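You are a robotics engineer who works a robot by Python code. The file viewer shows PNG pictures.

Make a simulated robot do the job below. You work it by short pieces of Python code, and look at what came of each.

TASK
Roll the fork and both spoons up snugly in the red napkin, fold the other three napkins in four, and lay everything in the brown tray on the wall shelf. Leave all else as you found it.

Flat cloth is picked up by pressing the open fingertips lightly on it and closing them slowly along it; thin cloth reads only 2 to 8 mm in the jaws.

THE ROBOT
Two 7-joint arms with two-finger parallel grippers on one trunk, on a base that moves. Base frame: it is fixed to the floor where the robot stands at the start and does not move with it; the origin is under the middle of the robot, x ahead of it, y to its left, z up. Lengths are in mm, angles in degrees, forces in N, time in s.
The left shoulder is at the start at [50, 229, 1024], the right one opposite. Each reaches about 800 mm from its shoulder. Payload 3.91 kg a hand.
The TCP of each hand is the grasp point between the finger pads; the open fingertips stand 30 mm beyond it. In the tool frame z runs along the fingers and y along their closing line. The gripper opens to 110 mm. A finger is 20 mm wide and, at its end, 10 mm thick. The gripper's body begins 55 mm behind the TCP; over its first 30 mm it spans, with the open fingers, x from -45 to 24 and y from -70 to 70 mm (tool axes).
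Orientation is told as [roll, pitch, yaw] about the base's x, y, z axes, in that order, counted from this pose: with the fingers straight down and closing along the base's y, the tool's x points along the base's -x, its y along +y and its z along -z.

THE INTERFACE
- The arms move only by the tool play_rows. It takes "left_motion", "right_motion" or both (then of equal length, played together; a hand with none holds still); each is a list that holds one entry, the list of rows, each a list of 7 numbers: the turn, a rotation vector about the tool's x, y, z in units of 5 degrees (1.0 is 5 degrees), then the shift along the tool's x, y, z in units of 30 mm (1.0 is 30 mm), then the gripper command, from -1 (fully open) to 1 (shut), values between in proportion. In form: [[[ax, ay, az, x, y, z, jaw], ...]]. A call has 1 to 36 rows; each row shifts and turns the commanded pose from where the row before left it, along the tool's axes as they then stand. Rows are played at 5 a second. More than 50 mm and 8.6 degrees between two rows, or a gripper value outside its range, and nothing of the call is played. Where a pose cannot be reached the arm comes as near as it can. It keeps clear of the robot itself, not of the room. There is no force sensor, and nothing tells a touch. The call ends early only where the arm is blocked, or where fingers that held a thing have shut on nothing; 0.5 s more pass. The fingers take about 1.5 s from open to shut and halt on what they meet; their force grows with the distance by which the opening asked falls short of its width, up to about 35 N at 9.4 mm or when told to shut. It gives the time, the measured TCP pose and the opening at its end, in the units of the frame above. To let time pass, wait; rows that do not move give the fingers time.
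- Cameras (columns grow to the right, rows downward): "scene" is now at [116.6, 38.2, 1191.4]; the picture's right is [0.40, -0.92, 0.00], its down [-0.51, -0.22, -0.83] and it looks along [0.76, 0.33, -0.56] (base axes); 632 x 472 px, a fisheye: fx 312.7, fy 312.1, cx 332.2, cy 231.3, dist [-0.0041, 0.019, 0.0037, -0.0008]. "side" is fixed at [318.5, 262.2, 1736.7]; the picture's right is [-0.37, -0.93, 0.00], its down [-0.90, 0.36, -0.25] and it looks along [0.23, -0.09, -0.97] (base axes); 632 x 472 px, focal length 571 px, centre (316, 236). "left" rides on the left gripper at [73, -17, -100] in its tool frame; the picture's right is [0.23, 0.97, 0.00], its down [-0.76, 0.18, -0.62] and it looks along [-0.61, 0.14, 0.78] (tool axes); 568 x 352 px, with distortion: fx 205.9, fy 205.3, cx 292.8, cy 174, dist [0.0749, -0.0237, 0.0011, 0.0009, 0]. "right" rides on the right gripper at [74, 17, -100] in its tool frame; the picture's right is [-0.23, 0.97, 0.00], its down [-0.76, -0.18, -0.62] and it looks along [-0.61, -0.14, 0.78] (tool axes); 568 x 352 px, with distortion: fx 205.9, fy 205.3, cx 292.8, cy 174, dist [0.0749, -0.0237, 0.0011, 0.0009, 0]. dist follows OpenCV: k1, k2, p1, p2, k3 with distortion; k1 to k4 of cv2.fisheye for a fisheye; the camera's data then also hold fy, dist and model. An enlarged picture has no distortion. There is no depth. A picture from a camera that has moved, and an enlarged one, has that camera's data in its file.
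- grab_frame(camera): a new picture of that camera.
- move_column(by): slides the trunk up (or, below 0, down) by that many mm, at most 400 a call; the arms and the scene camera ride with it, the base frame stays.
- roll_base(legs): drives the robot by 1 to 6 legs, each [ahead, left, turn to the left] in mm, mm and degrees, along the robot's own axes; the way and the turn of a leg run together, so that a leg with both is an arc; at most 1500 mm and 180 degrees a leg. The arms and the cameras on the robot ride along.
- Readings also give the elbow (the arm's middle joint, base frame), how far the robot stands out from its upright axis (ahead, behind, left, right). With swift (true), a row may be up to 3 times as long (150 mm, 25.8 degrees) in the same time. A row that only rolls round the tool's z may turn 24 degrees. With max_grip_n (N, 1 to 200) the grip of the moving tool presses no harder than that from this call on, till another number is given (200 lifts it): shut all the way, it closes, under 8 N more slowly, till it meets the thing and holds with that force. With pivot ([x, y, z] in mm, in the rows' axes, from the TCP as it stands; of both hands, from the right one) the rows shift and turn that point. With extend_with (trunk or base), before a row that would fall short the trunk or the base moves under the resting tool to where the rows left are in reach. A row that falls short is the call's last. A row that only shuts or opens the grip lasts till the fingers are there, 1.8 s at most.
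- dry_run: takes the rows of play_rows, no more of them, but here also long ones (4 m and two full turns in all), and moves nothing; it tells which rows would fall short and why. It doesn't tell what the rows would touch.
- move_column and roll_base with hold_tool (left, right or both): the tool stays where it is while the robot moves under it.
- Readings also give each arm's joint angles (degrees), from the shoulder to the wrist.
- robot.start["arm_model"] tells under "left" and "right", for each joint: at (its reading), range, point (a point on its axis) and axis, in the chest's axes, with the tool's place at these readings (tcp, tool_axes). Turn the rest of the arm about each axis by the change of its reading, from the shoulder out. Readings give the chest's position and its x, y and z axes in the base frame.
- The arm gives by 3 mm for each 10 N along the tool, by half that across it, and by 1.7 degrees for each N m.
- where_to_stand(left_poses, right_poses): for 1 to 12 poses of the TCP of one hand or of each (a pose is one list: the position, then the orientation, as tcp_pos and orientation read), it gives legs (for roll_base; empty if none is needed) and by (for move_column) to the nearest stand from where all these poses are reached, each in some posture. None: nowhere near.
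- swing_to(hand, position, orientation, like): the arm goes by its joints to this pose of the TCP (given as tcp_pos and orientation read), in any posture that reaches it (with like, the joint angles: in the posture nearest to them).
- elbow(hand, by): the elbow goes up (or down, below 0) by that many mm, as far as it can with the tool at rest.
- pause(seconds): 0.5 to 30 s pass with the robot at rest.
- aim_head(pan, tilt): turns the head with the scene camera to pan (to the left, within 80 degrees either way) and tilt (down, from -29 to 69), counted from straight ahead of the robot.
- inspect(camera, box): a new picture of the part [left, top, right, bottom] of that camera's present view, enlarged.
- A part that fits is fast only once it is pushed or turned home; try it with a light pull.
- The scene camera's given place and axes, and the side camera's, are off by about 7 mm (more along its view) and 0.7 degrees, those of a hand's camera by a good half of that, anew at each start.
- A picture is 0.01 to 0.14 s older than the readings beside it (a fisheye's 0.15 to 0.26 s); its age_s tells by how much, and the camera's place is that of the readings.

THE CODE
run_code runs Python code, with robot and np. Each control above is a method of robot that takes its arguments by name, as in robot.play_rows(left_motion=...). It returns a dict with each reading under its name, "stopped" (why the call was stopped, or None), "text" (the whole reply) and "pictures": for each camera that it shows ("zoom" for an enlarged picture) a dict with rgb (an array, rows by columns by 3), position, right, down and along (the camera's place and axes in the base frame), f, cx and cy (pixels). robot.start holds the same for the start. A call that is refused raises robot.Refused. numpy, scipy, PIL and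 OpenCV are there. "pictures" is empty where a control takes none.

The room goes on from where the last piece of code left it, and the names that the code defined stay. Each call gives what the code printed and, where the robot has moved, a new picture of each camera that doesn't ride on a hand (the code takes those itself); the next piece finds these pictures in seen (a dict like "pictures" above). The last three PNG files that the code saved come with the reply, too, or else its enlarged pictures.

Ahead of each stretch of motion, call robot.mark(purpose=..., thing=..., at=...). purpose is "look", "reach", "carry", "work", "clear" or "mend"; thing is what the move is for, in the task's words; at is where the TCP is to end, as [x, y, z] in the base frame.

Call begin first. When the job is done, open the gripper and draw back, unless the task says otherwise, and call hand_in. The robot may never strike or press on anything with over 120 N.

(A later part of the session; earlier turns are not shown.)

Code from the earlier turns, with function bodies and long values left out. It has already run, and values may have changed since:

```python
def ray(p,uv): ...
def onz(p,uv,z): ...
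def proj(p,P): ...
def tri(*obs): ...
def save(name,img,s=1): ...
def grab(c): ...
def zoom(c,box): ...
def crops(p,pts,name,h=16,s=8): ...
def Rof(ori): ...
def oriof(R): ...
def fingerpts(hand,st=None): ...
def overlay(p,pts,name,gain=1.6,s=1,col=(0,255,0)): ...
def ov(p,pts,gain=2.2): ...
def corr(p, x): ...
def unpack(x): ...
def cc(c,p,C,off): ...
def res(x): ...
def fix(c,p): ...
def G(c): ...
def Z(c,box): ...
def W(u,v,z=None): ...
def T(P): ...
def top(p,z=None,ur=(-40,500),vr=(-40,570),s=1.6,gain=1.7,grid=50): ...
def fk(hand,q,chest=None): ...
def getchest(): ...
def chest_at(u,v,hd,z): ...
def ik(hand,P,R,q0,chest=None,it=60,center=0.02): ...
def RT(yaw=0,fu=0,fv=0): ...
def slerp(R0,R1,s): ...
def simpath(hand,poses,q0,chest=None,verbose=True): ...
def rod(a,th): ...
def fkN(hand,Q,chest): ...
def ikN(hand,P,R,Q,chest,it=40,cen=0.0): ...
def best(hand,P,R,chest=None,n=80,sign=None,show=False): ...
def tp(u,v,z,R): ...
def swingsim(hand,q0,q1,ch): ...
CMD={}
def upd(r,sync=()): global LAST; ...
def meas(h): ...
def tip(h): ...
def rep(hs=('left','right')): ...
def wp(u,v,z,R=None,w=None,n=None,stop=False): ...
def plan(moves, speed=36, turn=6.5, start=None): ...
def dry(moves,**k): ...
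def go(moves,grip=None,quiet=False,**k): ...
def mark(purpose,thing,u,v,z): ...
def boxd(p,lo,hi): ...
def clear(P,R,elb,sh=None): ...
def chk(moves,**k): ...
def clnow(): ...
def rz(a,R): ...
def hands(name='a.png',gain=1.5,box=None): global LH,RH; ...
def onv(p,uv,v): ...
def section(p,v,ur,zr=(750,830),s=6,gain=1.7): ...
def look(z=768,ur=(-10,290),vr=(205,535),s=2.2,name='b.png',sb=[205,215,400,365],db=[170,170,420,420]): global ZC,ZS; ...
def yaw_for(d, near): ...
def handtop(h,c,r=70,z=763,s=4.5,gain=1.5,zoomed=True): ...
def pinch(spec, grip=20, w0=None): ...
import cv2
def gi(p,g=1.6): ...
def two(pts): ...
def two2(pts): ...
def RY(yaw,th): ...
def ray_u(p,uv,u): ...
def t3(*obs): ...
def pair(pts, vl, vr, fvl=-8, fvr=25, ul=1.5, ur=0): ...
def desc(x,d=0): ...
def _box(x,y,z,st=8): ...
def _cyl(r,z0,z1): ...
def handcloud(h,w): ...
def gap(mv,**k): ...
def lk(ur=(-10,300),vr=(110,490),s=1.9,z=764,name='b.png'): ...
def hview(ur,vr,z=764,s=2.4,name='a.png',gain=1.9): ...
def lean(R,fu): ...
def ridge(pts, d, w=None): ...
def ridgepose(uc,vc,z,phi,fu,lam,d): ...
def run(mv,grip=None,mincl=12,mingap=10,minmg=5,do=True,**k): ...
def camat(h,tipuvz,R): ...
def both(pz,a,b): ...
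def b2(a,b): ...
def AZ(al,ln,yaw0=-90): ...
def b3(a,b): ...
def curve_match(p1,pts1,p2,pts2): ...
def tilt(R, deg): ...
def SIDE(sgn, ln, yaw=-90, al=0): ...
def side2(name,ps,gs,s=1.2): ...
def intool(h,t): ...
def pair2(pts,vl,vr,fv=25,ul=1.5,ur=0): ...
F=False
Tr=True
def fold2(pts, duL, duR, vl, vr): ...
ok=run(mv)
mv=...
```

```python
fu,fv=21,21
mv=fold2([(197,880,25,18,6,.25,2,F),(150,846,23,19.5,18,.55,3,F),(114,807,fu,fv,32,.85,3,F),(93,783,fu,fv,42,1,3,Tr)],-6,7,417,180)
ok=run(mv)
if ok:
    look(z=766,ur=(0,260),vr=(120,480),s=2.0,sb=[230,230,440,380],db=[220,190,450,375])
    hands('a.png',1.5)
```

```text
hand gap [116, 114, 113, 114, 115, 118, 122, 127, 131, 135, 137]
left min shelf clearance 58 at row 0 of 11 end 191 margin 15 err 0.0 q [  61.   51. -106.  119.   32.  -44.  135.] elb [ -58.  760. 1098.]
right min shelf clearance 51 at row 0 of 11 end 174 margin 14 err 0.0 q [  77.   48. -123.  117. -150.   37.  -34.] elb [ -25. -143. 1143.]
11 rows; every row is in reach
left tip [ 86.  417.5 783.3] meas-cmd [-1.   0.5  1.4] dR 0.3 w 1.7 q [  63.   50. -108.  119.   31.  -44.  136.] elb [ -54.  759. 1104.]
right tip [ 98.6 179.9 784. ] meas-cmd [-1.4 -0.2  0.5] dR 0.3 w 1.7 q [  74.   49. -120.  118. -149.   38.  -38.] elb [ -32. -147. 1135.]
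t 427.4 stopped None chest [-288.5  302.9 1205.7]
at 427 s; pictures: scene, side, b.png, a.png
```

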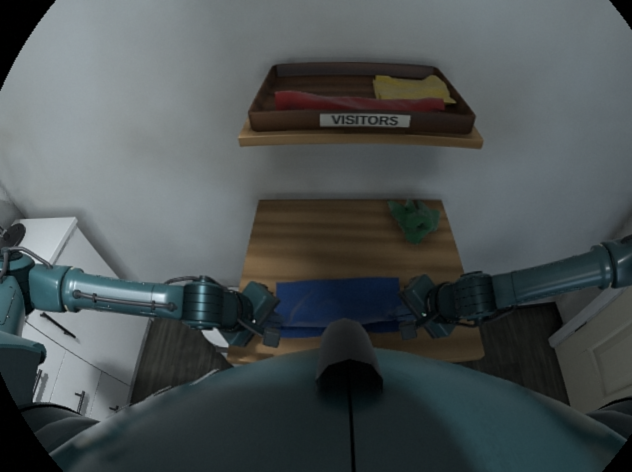

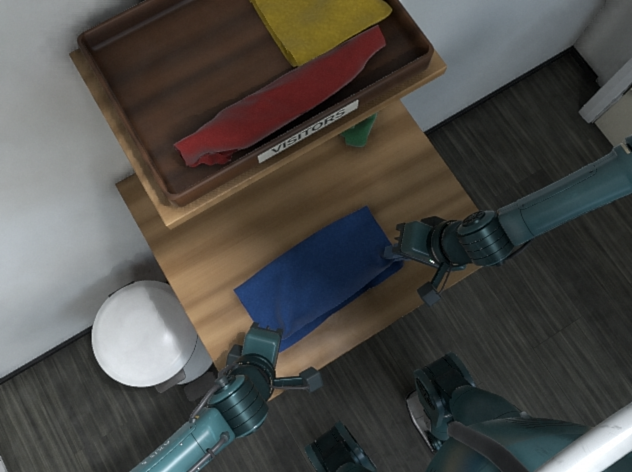

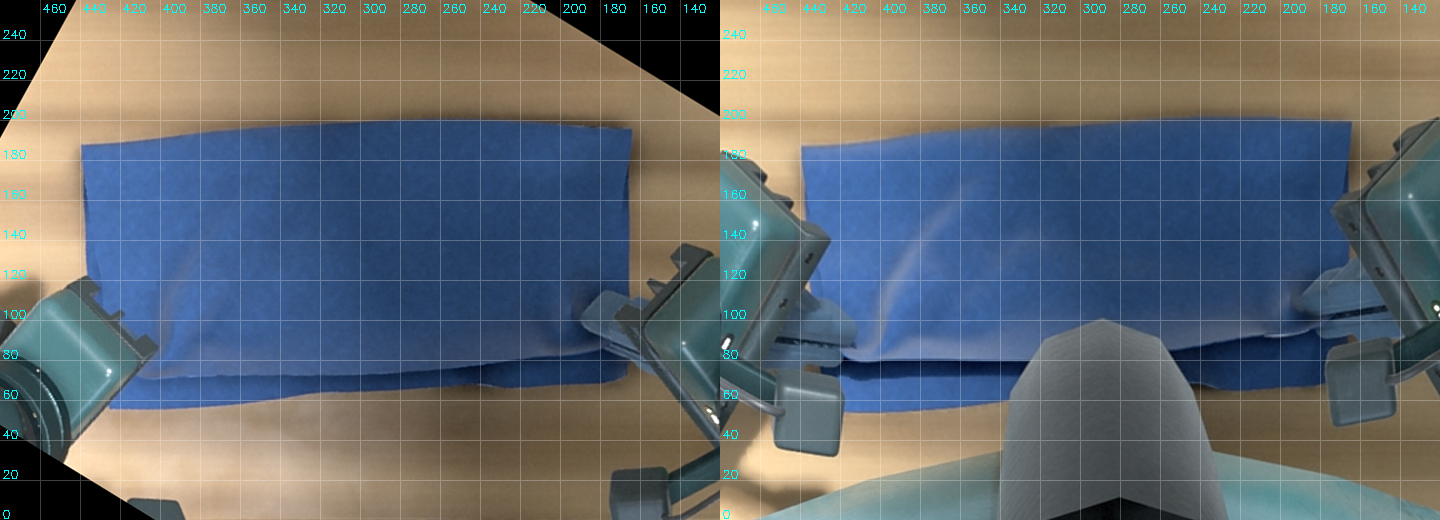

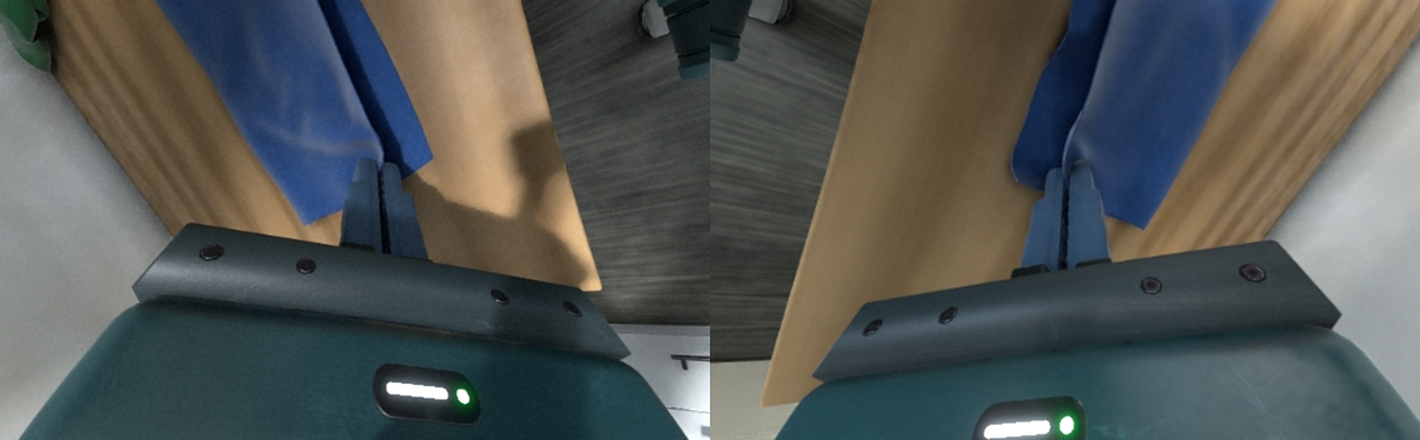

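```python
RL=CMD['left'][1];RR=CMD['right'][1]
mark('clear','blue napkin',182,303,800)
mv={'left':[wp(85.5,417,774,RL,0,2,True),wp(85,417.5,776,RL,18,2,True),wp(73,428,803,RL,30,2),wp(58,370,830,RT(22,6,-9),44,4),wp(60,299,790,RT(0,-3,0),44,5,True)],
    'right':[wp(99,180,775,RR,0,2,True),wp(98.5,179.5,777,RR,18,2,True),wp(88,168,805,RR,30,2),wp(160,215,850,RT(-115,6,8),44,8),wp(182,301,800,RT(-180,-2,0),44,8,True)]}
ok=run(mv,turn=8,do=False)
```

```text
hand gap [137, 137, 138, 138, 149, 160, 158, 153, 147, 143, 130, 119, 105, 97, 95, 92, 82, 68, 52, 34, 23, 8, 19, 15, 17, 14, 13, 13, 13]
left min shelf clearance 110 at row 26 of 29 end 110 margin 17 err 0.0 q [  74.   12. -109.   97.   74.  -70.   89.] elb [  55.  579. 1117.]
right min shelf clearance 22 at row 22 of 29 end 35 margin 14 err 0.0 q [  69.    9.  -94.   72. -106.   78.   65.] elb [  51.   45. 1095.]
29 rows; every row is in reach
NOT RUN
at 427 s; pictures: scene, side
```

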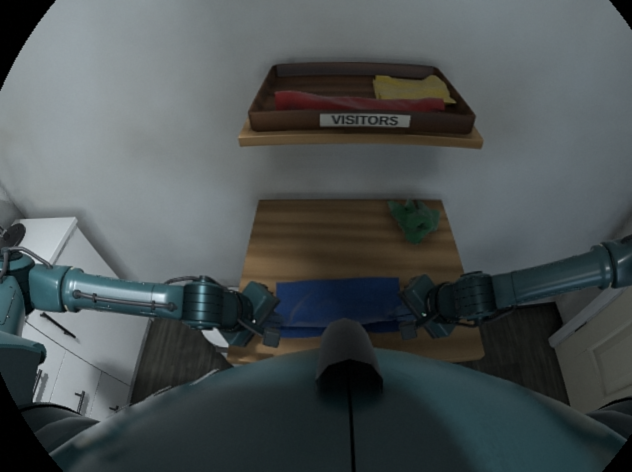

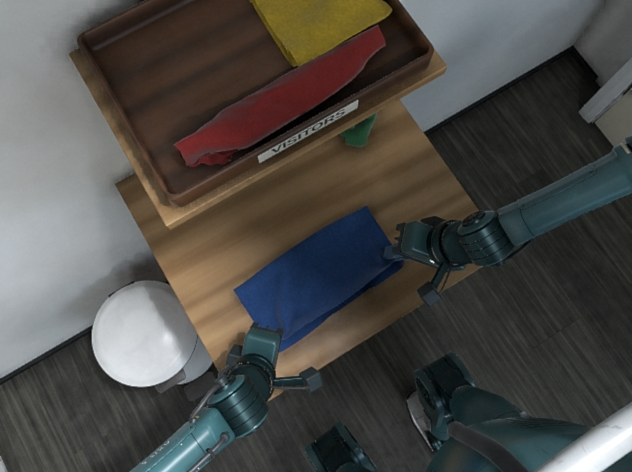

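```python
mv={'left':[wp(85.5,417,774,RL,0,2,True),wp(85,417.5,776,RL,18,2,True),wp(73,428,803,RL,30,2),wp(52,400,830,RT(10,3,-9),44,9)],
    'right':[wp(99,180,775,RR,0,2,True),wp(98.5,179.5,777,RR,18,2,True),wp(88,168,805,RR,30,2),wp(160,190,850,RT(-122,6,12),44,9)]}
mark('clear','blue napkin',160,190,850)
ok=run(mv,turn=8)
if ok:
    look(z=766,ur=(0,260),vr=(120,480),s=2.0,sb=[230,230,440,380],db=[220,190,450,375])
    hands('a.png',1.5)
```

```text
hand gap [137, 137, 138, 138, 149, 160, 159, 157, 155, 156, 145, 140, 133, 131, 133, 134, 138, 131, 126, 122]
left min shelf clearance 130 at row 19 of 20 end 130 margin 17 err 0.0 q [  80.   39. -112.  121.   65.  -61.   98.] elb [   8.  713. 1155.]
right min shelf clearance 34 at row 19 of 20 end 34 margin 14 err 0.0 q [  75.   41.  -98.  104. -106.   63.    8.] elb [   2. -113. 1141.]
20 rows; every row is in reach
left tip [ 51.9 400.9 831.5] meas-cmd [0.  0.8 1.5] dR 0.4 w 43.5 q [  82.   38. -114.  121.   66.  -60.   99.] elb [  11.  711. 1163.]
right tip [158.8 190.4 850. ] meas-cmd [-1.1  0.3  0. ] dR 0.3 w 43.2 q [  79.   41. -102.  104. -104.   60.    8.] elb [   6. -111. 1152.]
t 431.9 stopped None chest [-288.7  303.2 1204.4]
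at 432 s; pictures: scene, side, b.png, a.png
```

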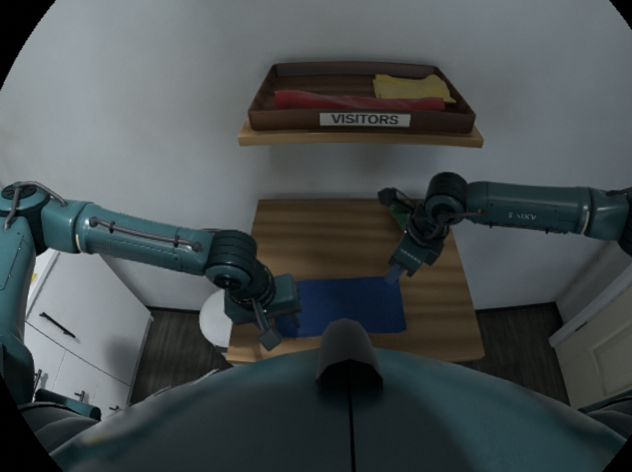

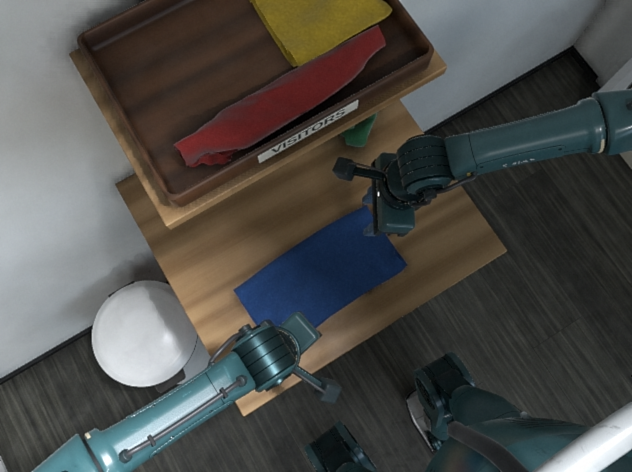

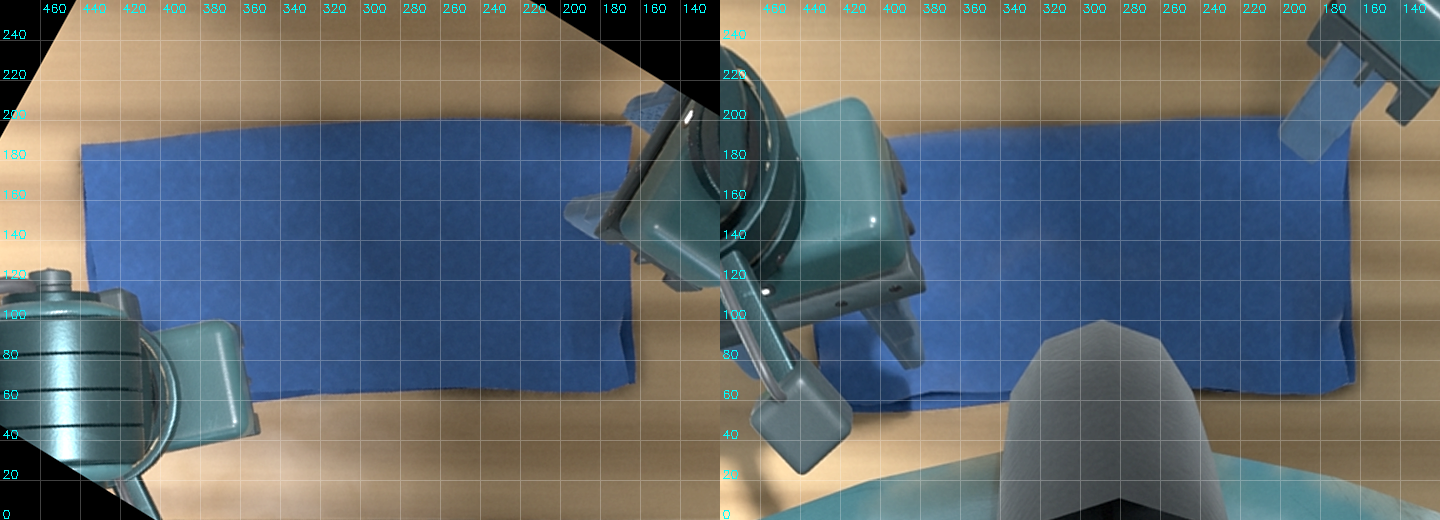

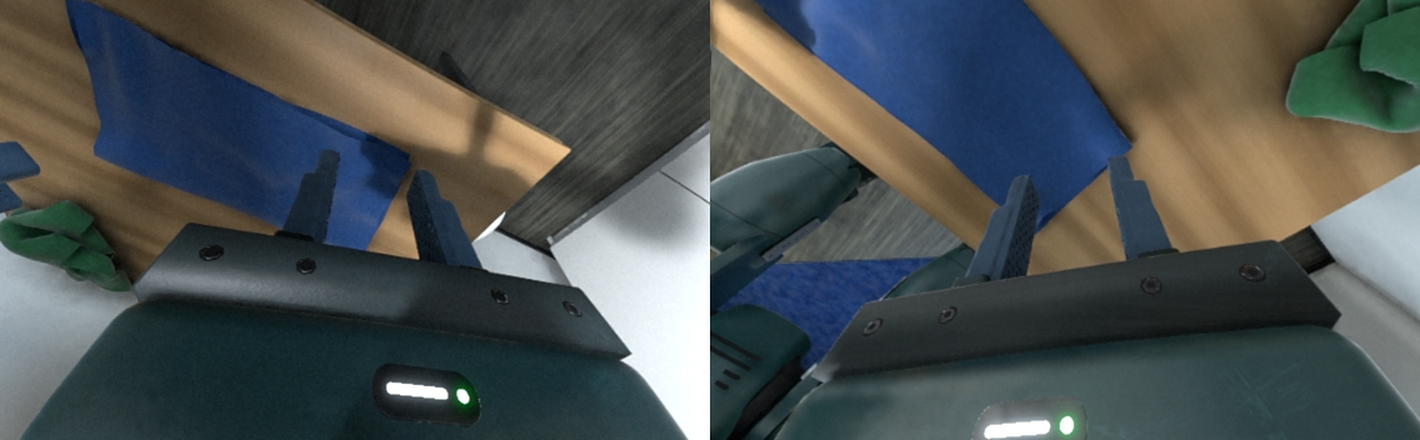

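```python
ZL=Z('left',[130,20,290,120]);ZS=Z('side',[310,275,390,335]);ZR=Z('right',[0,0,140,110])
side2('a.png',[ZL,ZS],[2.6,2.2],1.2)
save('b.png',np.vstack([top(ZL,z=764,ur=(40,100),vr=(220,400),s=7,gain=2.4,grid=10),top(ZS,z=764,ur=(40,100),vr=(220,400),s=7,gain=2.0,grid=10)]))
save('c.png',gi(ZR,2.2),1.5)
```

```text
a.png offsets [   0  568 1200] scale 1.2
at 432 s; pictures: a.png, b.png, c.png
```

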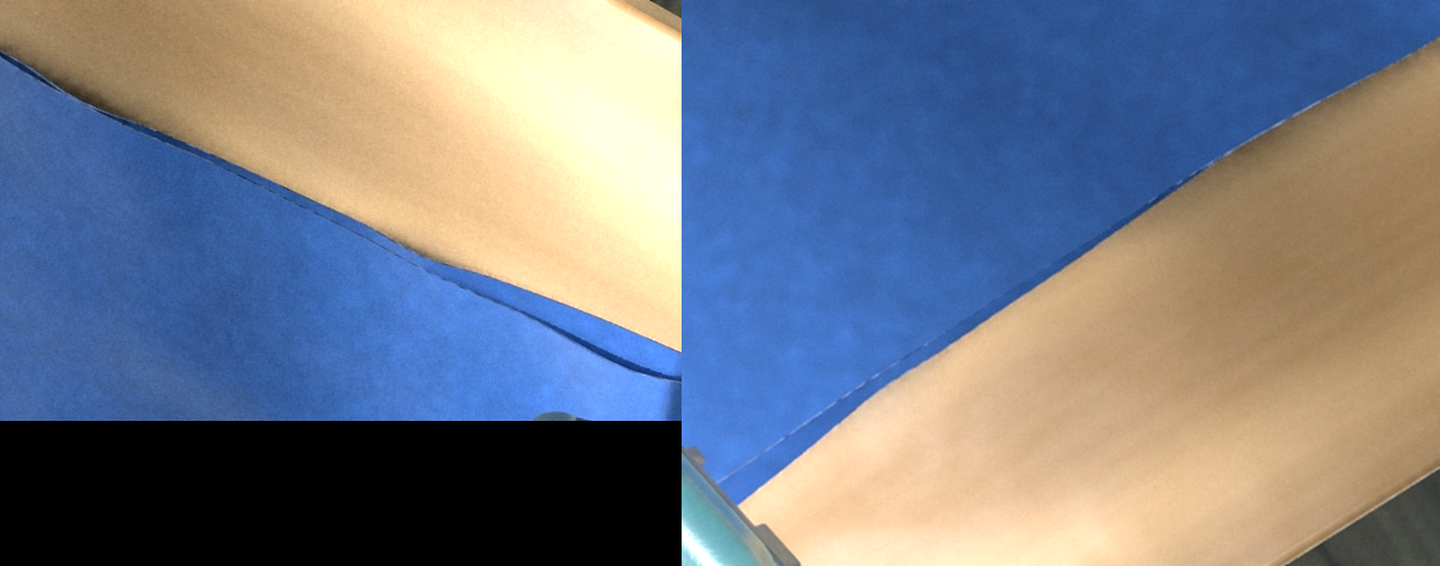

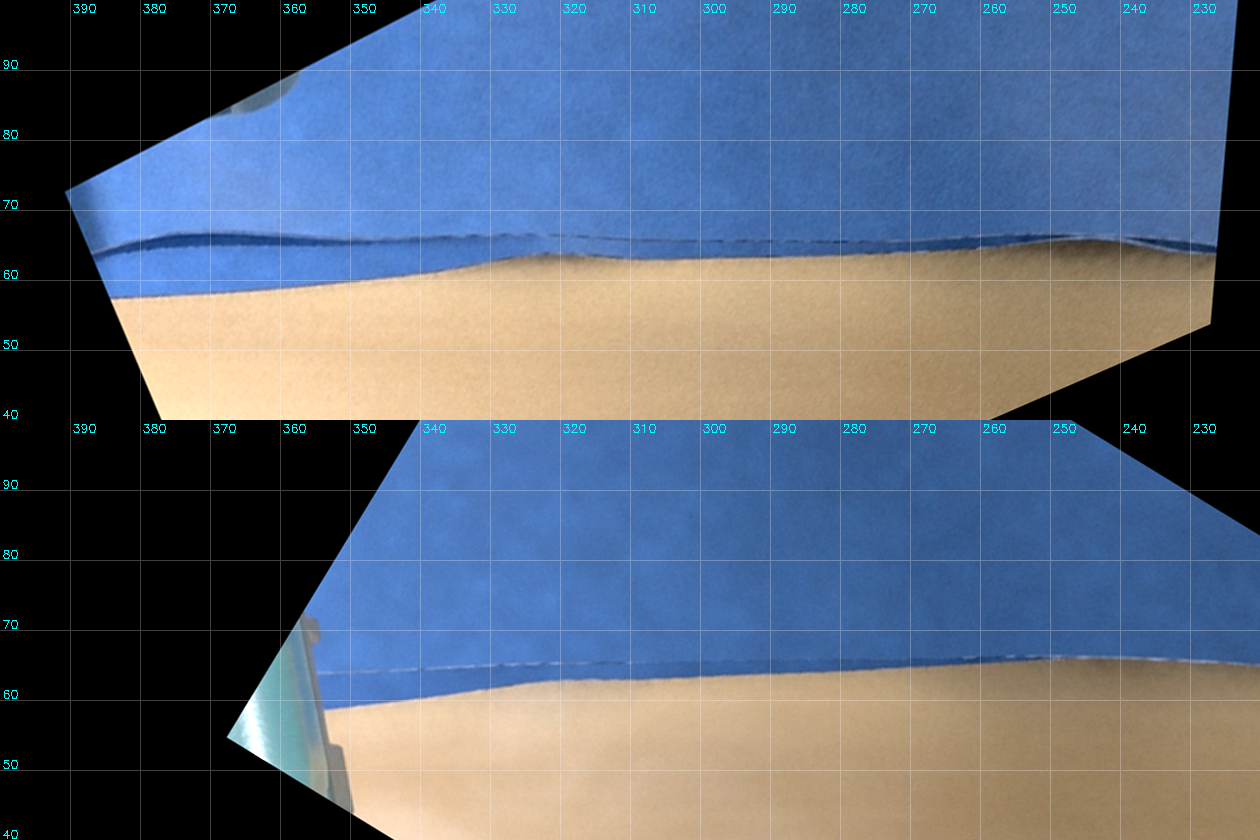

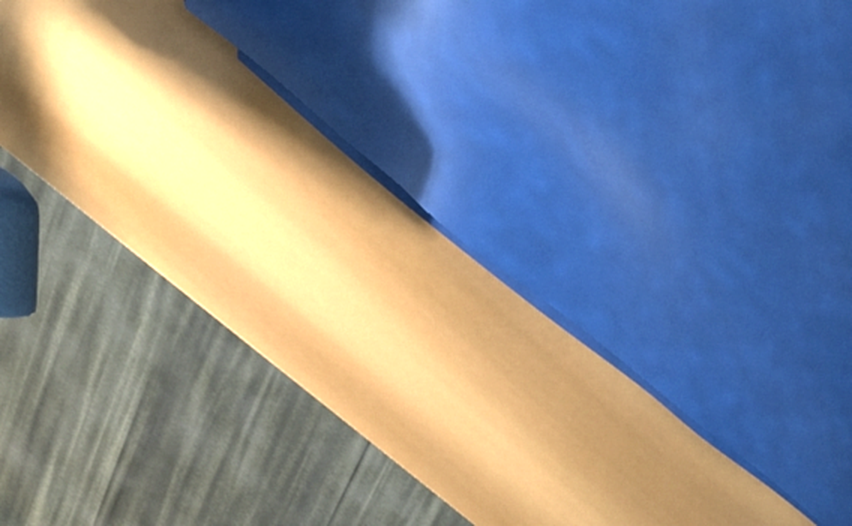

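```python
mark('reach','blue napkin',181,300.5,762)
RLp=RT(2,-3,0);RRp=RT(-178,-2,0)
mv={'left':[wp(44,350,815,RT(4,0,-3),44,5),wp(48,299,795,RLp,44,4),wp(50,298,788,RLp,44,2,True)],
    'right':[wp(180,255,825,RT(-158,1,4),44,5),wp(182,300.5,785,RRp,44,4),wp(182,300.5,770,RRp,44,2,True)]}
ok=run(mv,turn=8)
if ok:
    a=handtop('left',(75,298),r=60,z=764,s=5,gain=1.9);b=handtop('right',(180,300),r=60,z=766,s=5,gain=1.9)
    save('a.png',np.hstack([a,b]))
    hands('b.png',1.7)
```

```text
hand gap [104, 86, 74, 57, 46, 48, 41, 35, 27, 26, 25, 24]
left min shelf clearance 111 at row 9 of 12 end 112 margin 24 err 0.0 q [  76.   11. -112.   98.   75.  -69.   94.] elb [  57.  576. 1123.]
right min shelf clearance 17 at row 4 of 12 end 59 margin 30 err 0.0 q [  70.    7. -101.   68. -102.   71.   62.] elb [  52.   55. 1094.]
12 rows; every row is in reach
left tip [ 50.1 299.  788.9] meas-cmd [0.2 0.9 0.9] dR 0.3 w 43.5 q [  77.   11. -113.   98.   76.  -67.   94.] elb [  59.  574. 1130.]
right tip [180.6 300.9 769.9] meas-cmd [-1.3  0.4 -0.1] dR 0.2 w 43.2 q [  70.    7. -101.   68. -102.   71.   62.] elb [  52.   55. 1095.]
t 434.6 stopped None chest [-288.6  303.2 1204.4]
at 435 s; pictures: scene, side, a.png, b.png
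```

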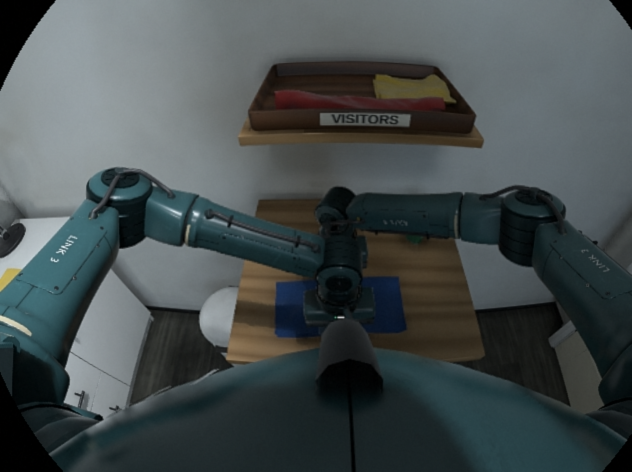

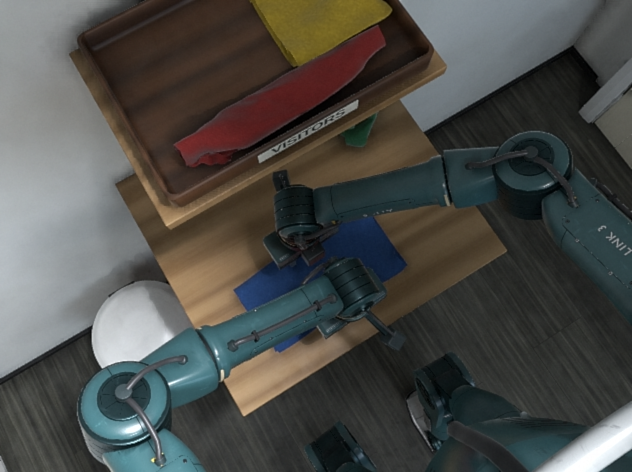

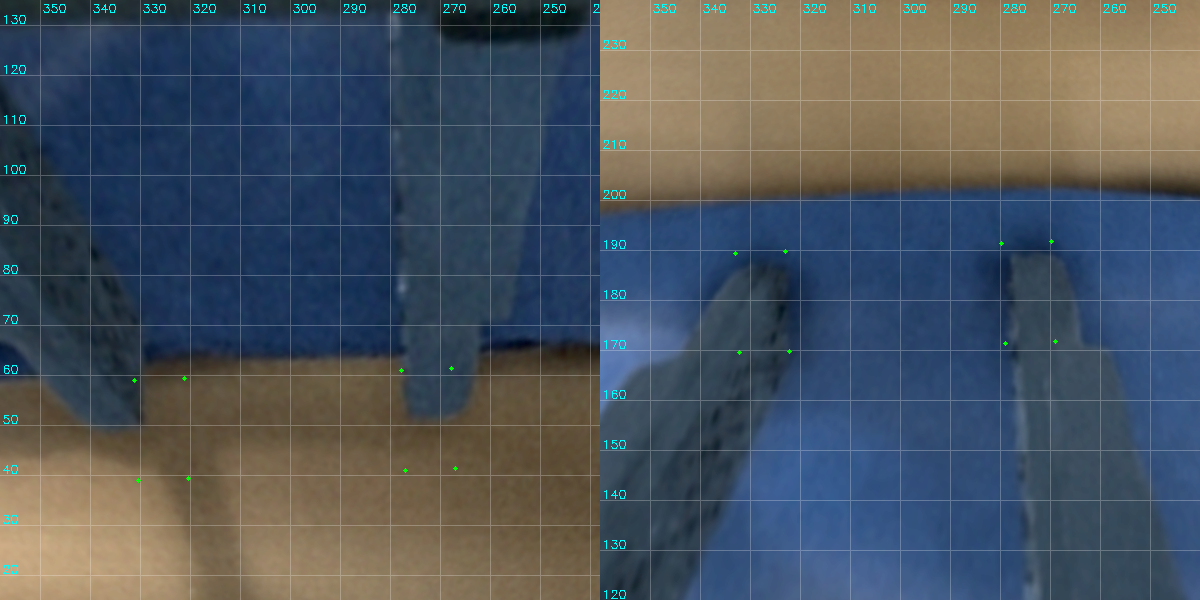

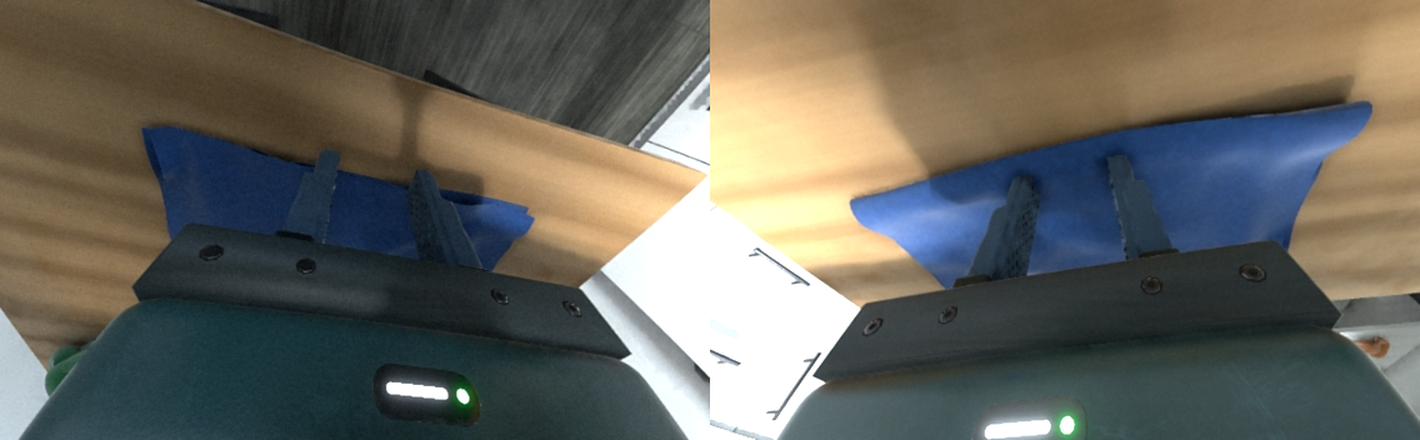

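```python
mark('reach','blue napkin',182,300.5,762)
r=go({'right':[wp(182,300.5,762,RRp,44,2,True),wp(182,300.5,762,RRp,14,7,True),wp(182,300.5,762,RRp,0,1)]},grip=25)
ZL=Z('left',[90,70,450,260]);ZR=Z('right',[100,50,540,260])
side2('a.png',[ZL,ZR],[2.4,1.7],1.25)
look(z=766,ur=(0,260),vr=(120,480),s=2.0,sb=[230,230,440,380],db=[220,190,450,375])
```

```text
right tip [180.7 301.7 764.1] meas-cmd [-1.2  1.1  2.1] dR 0.3 w 2.0 q [  69.    7. -101.   67. -102.   71.   62.] elb [  51.   56. 1092.]
t 448.3 stopped None chest [-288.8  303.3 1204.3]
a.png offsets [   0  568 1136] scale 1.25
at 448 s; pictures: scene, side, a.png, b.png
```

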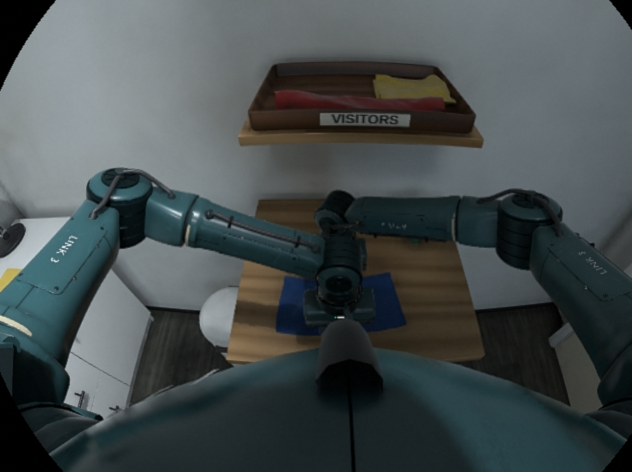

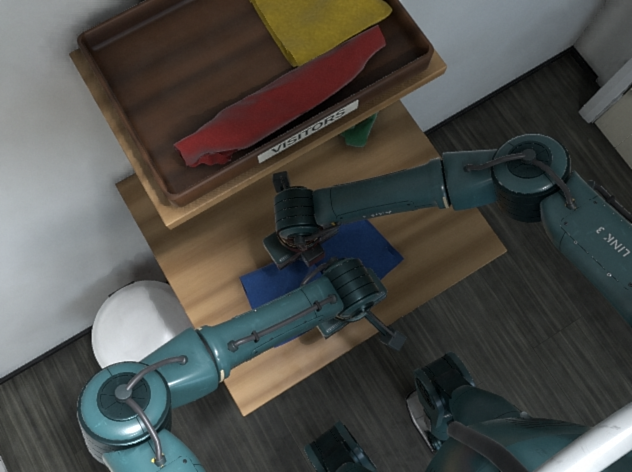

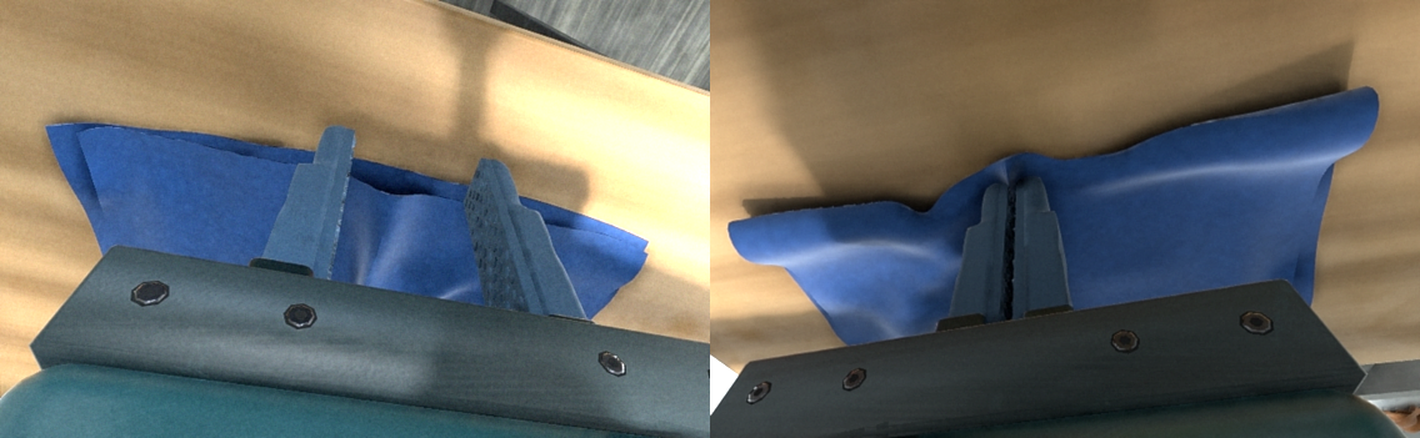

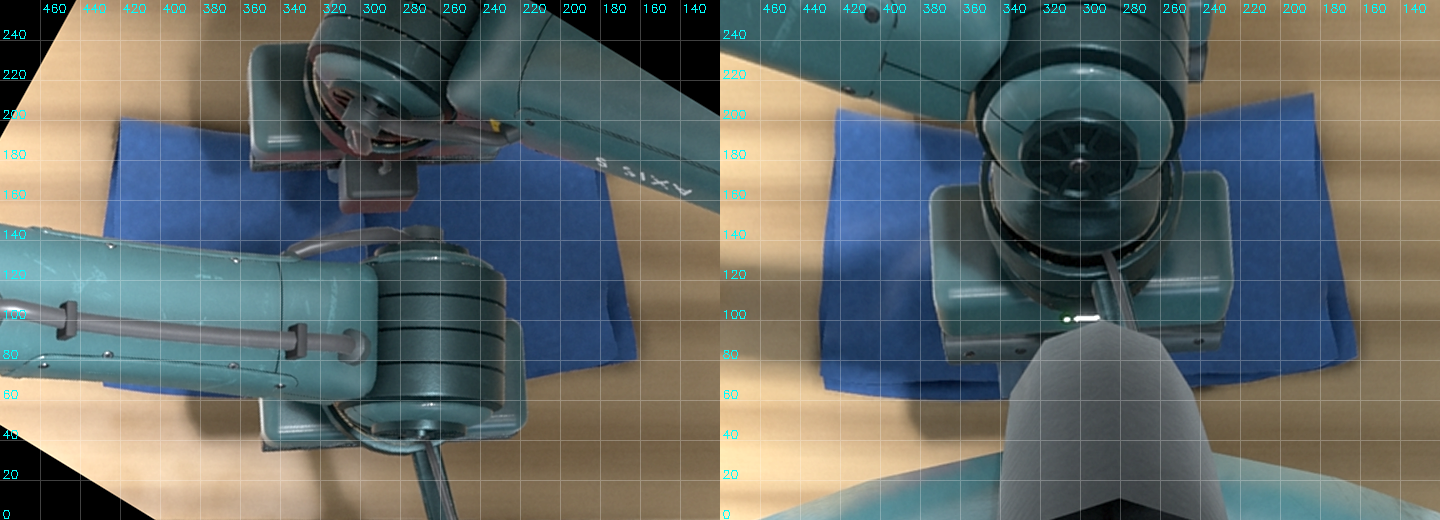

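```python
ZL=Z('left',[200,100,400,200])
a=top(ZL,z=763,ur=(40,100),vr=(230,370),s=9,gain=2.6,grid=10)
for f in T(fingerpts('left')): cv2.circle(a,(int((370-f[1])*9),int((100-f[0])*9)),3,(0,255,0),-1)
save('a.png',a);save('b.png',gi(ZL,2.8),2)
ZS=Z('side',[250,260,410,370]);save('c.png',gi(ZS,1.9),1.5)
```

```text
at 448 s; pictures: a.png, b.png, c.png
```

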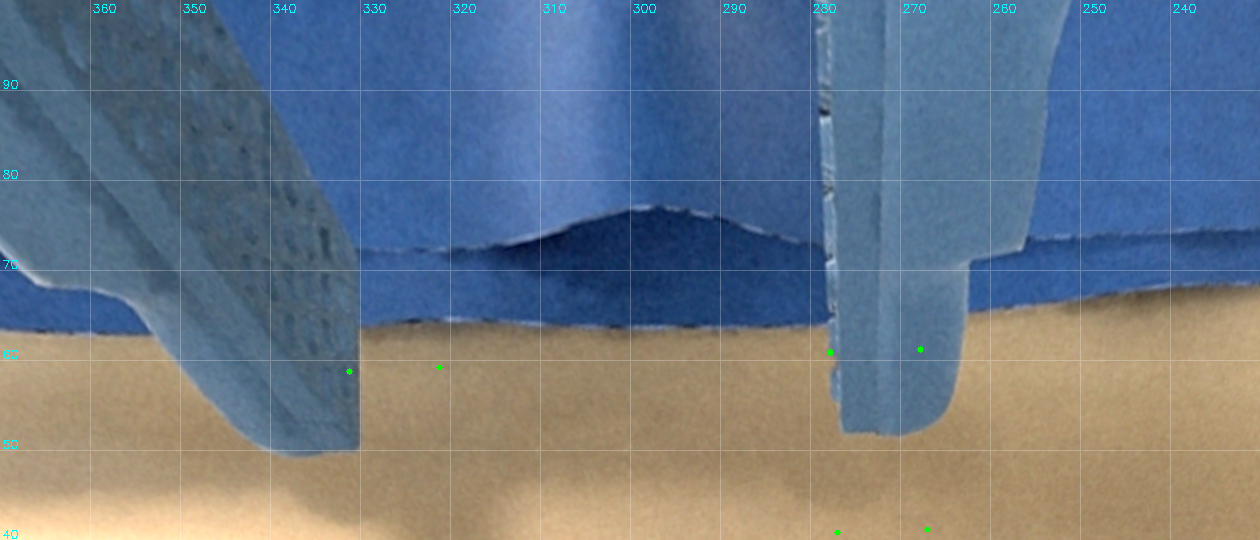

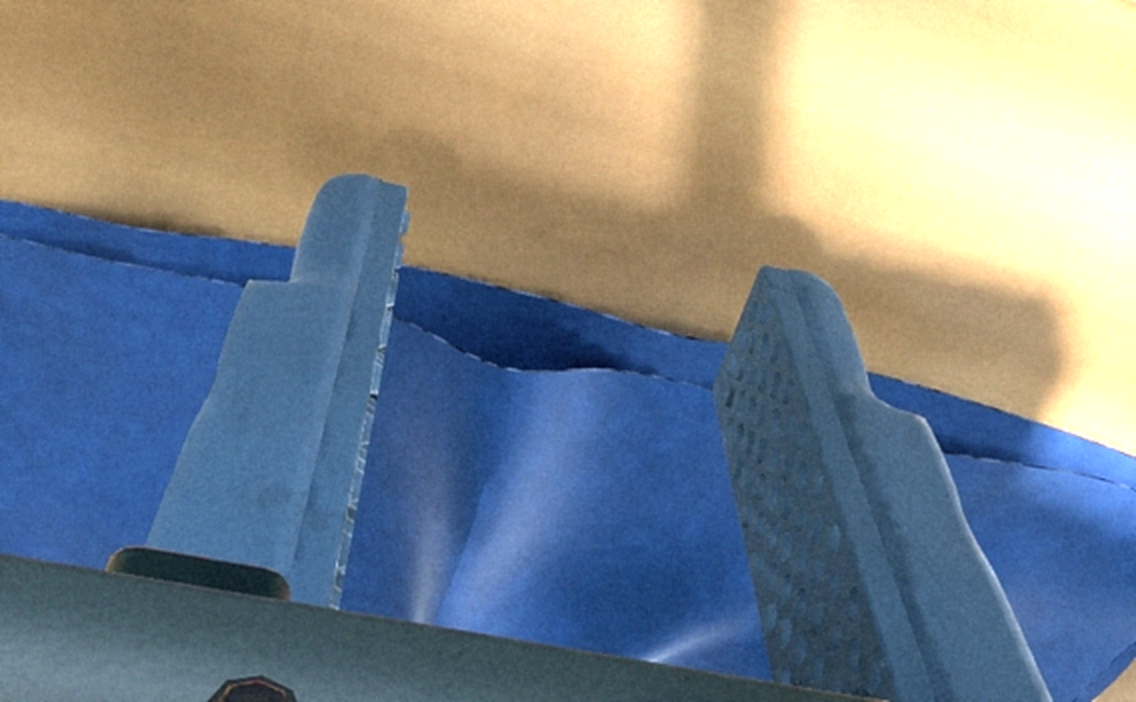

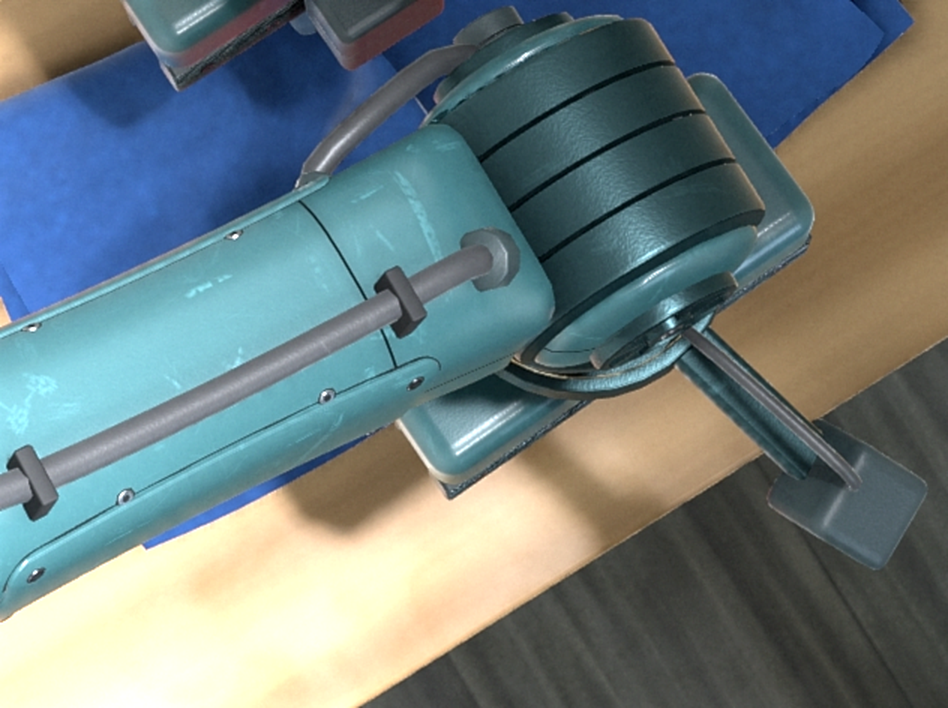

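```python
mark('reach','blue napkin',60,297,760)
RLp=RT(0,-3,0)
mv={'left':[wp(60,296.3,770,RLp,40,3),wp(60,296.3,760.2,RLp,40,2,True)]}
ok=run(mv,mingap=8)
if ok:
    ZL=Z('left',[200,100,400,200])
    a=top(ZL,z=763,ur=(40,100),vr=(230,370),s=9,gain=2.6,grid=10)
    for f in T(fingerpts('left')): cv2.circle(a,(int((370-f[1])*9),int((100-f[0])*9)),3,(0,255,0),-1)
    save('a.png',a);save('b.png',gi(ZL,2.8),2)
```

```text
hand gap [21, 16, 14, 14, 13]
left min shelf clearance 109 at row 1 of 5 end 113 margin 32 err 0.0 q [  74.    9. -114.   93.   75.  -65.   89.] elb [  55.  566. 1111.]
5 rows; every row is in reach
left tip [ 59.6 297.2 762.3] meas-cmd [-0.4  0.8  2.1] dR 0.3 w 40.6 q [  74.    9. -114.   93.   75.  -65.   89.] elb [  56.  566. 1114.]
t 449.6 stopped None chest [-289.   303.3 1204.4]
at 450 s; pictures: scene, side, a.png, b.png
```

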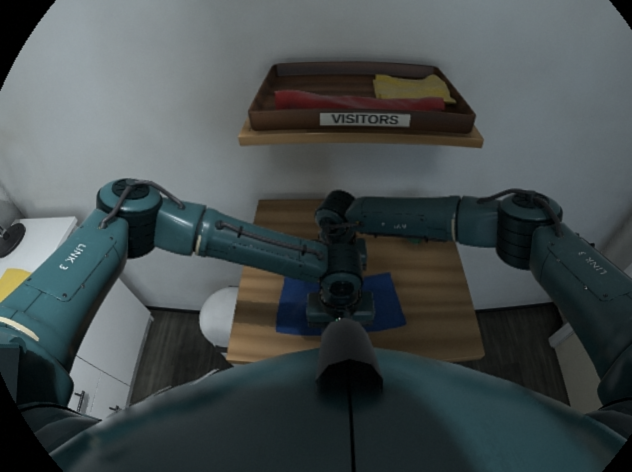

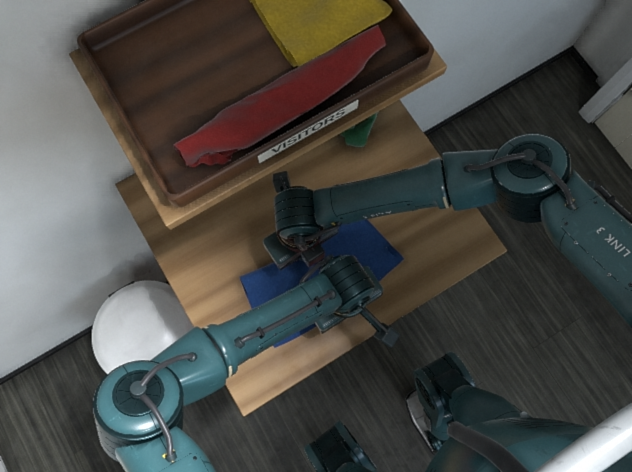

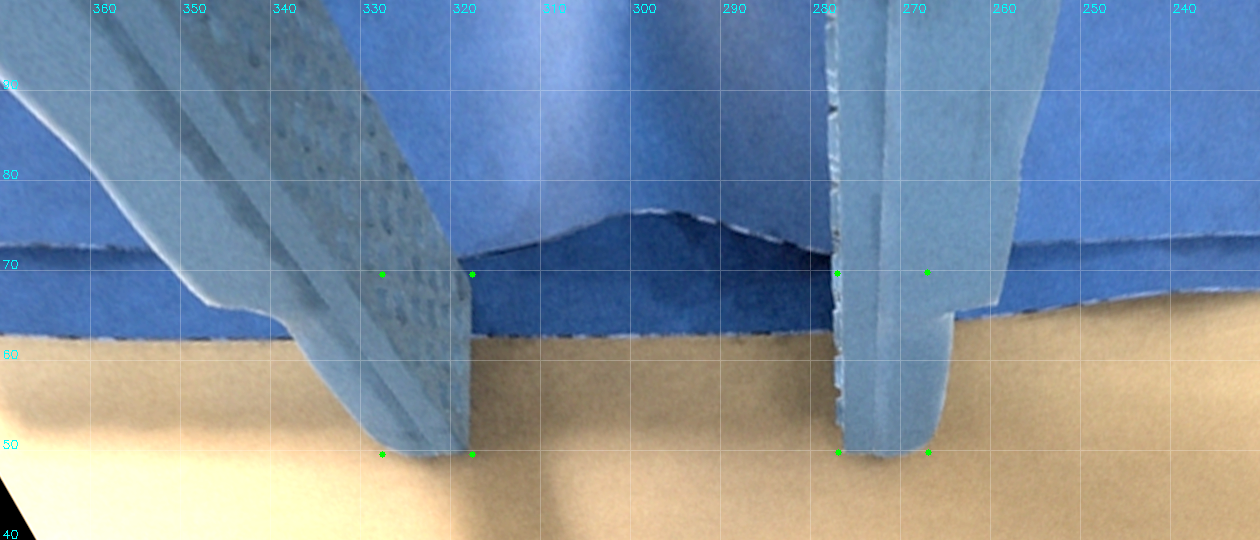

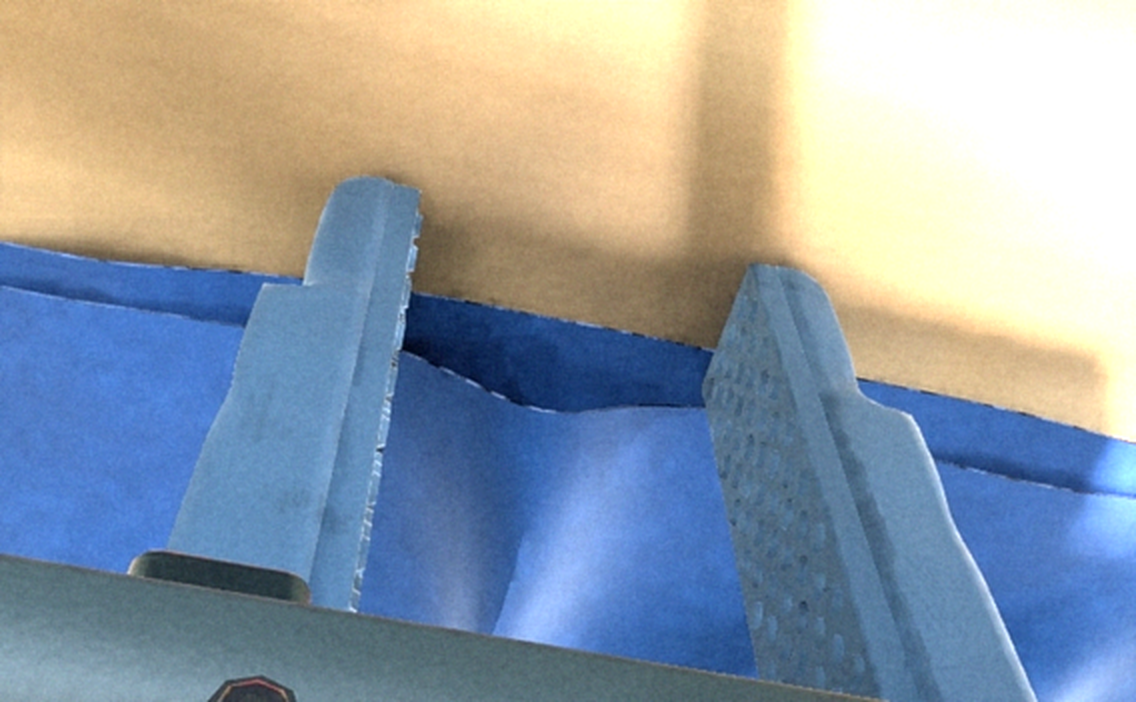

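```python
r=go({'left':[wp(60.3,296.3,759.7,RLp,14,8,True),wp(60.3,296.3,759.7,RLp,0,1)]},grip=25)
ZL=Z('left',[170,80,430,220]);ZR=Z('right',[100,50,540,260])
side2('a.png',[ZL,ZR],[2.6,1.7],1.25)
```

```text
left tip [ 60.6 296.5 762.3] meas-cmd [0.3 0.1 2.6] dR 0.1 w 1.7 q [  74.    9. -114.   93.   75.  -65.   89.] elb [  56.  566. 1113.]
t 458.1 stopped None chest [-289.1  303.2 1204.4]
a.png offsets [   0  568 1136] scale 1.25
at 458 s; pictures: scene, side, a.png
```

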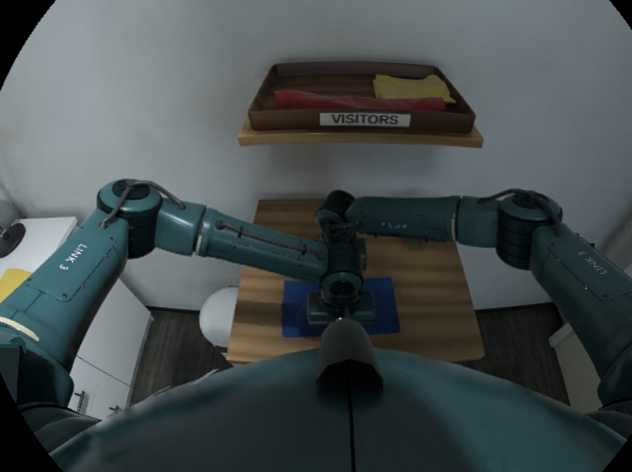

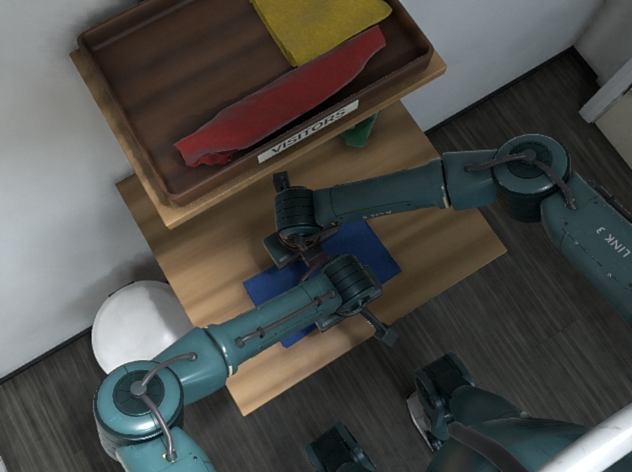

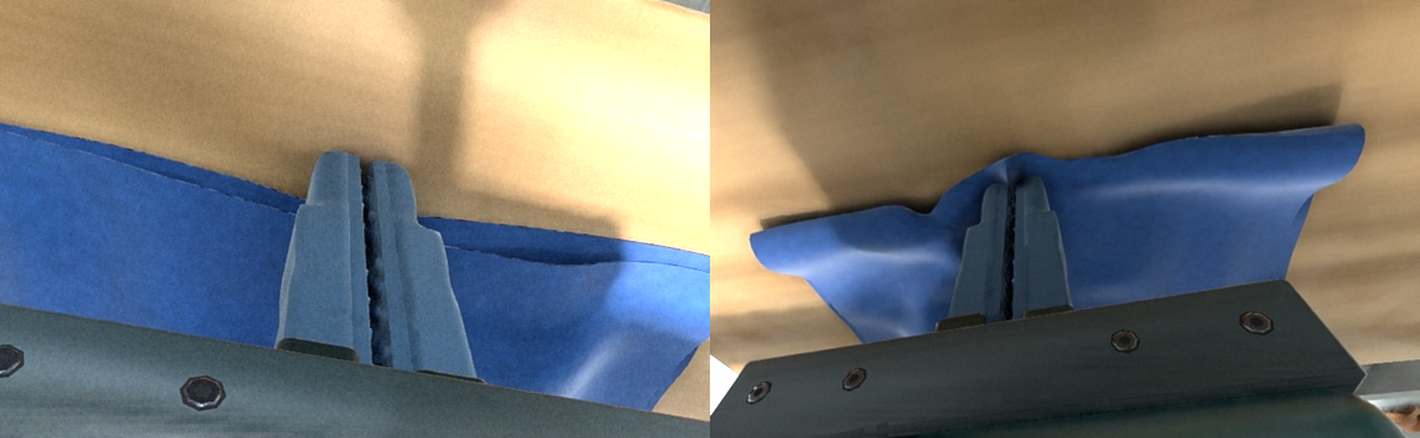

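```python
mark('work','blue napkin',150,290,900)
D=122.0
mv=ridge([(119,298.4,792,2,2,1.5,3,F),(103,298,850,1,9,3,4,F),(86,294,905,-10,12,4,4,Tr)],D)
ok=run(mv,mingap=8)
if ok:
    ZL=Z('left',[130,0,470,260]);ZR=Z('right',[130,0,470,260])
    side2('a.png',[ZL,ZR],[2.0,1.6],1.25)
    ZC=Z('scene',[260,230,420,360]);ZS=Z('side',[230,220,430,370])
    side2('b.png',[ZC,ZS],[2.0,1.7],1)
```

```text
hand gap [19, 24, 29, 33, 35, 37, 38, 38, 39, 40, 41]
left min shelf clearance 113 at row 0 of 11 end 145 margin 19 err 0.0 q [  91.   11. -110.  125.   65.  -80.  108.] elb [  68.  576. 1204.]
right min shelf clearance 26 at row 5 of 11 end 31 margin 31 err 0.0 q [  83.   20.  -97.  101. -106.   81.   94.] elb [  58.  -11. 1167.]
11 rows; every row is in reach
left tip [ 26.6 304.9 905.7] meas-cmd [0.7 0.2 1.5] dR 0.3 w 1.7 q [  92.   11. -110.  125.   66.  -79.  108.] elb [  68.  573. 1211.]
right tip [145.9 283.5 905.4] meas-cmd [-1.2  0.   0.4] dR 0.2 w 2.0 q [  83.   20.  -97.  101. -106.   80.   94.] elb [  59.  -11. 1168.]
t 460.8 stopped None chest [-288.7  302.7 1205.3]
a.png offsets [   0  568 1136] scale 1.25
b.png offsets [   0  632 1264] scale 1
at 462 s; pictures: scene, side, a.png, b.png
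```

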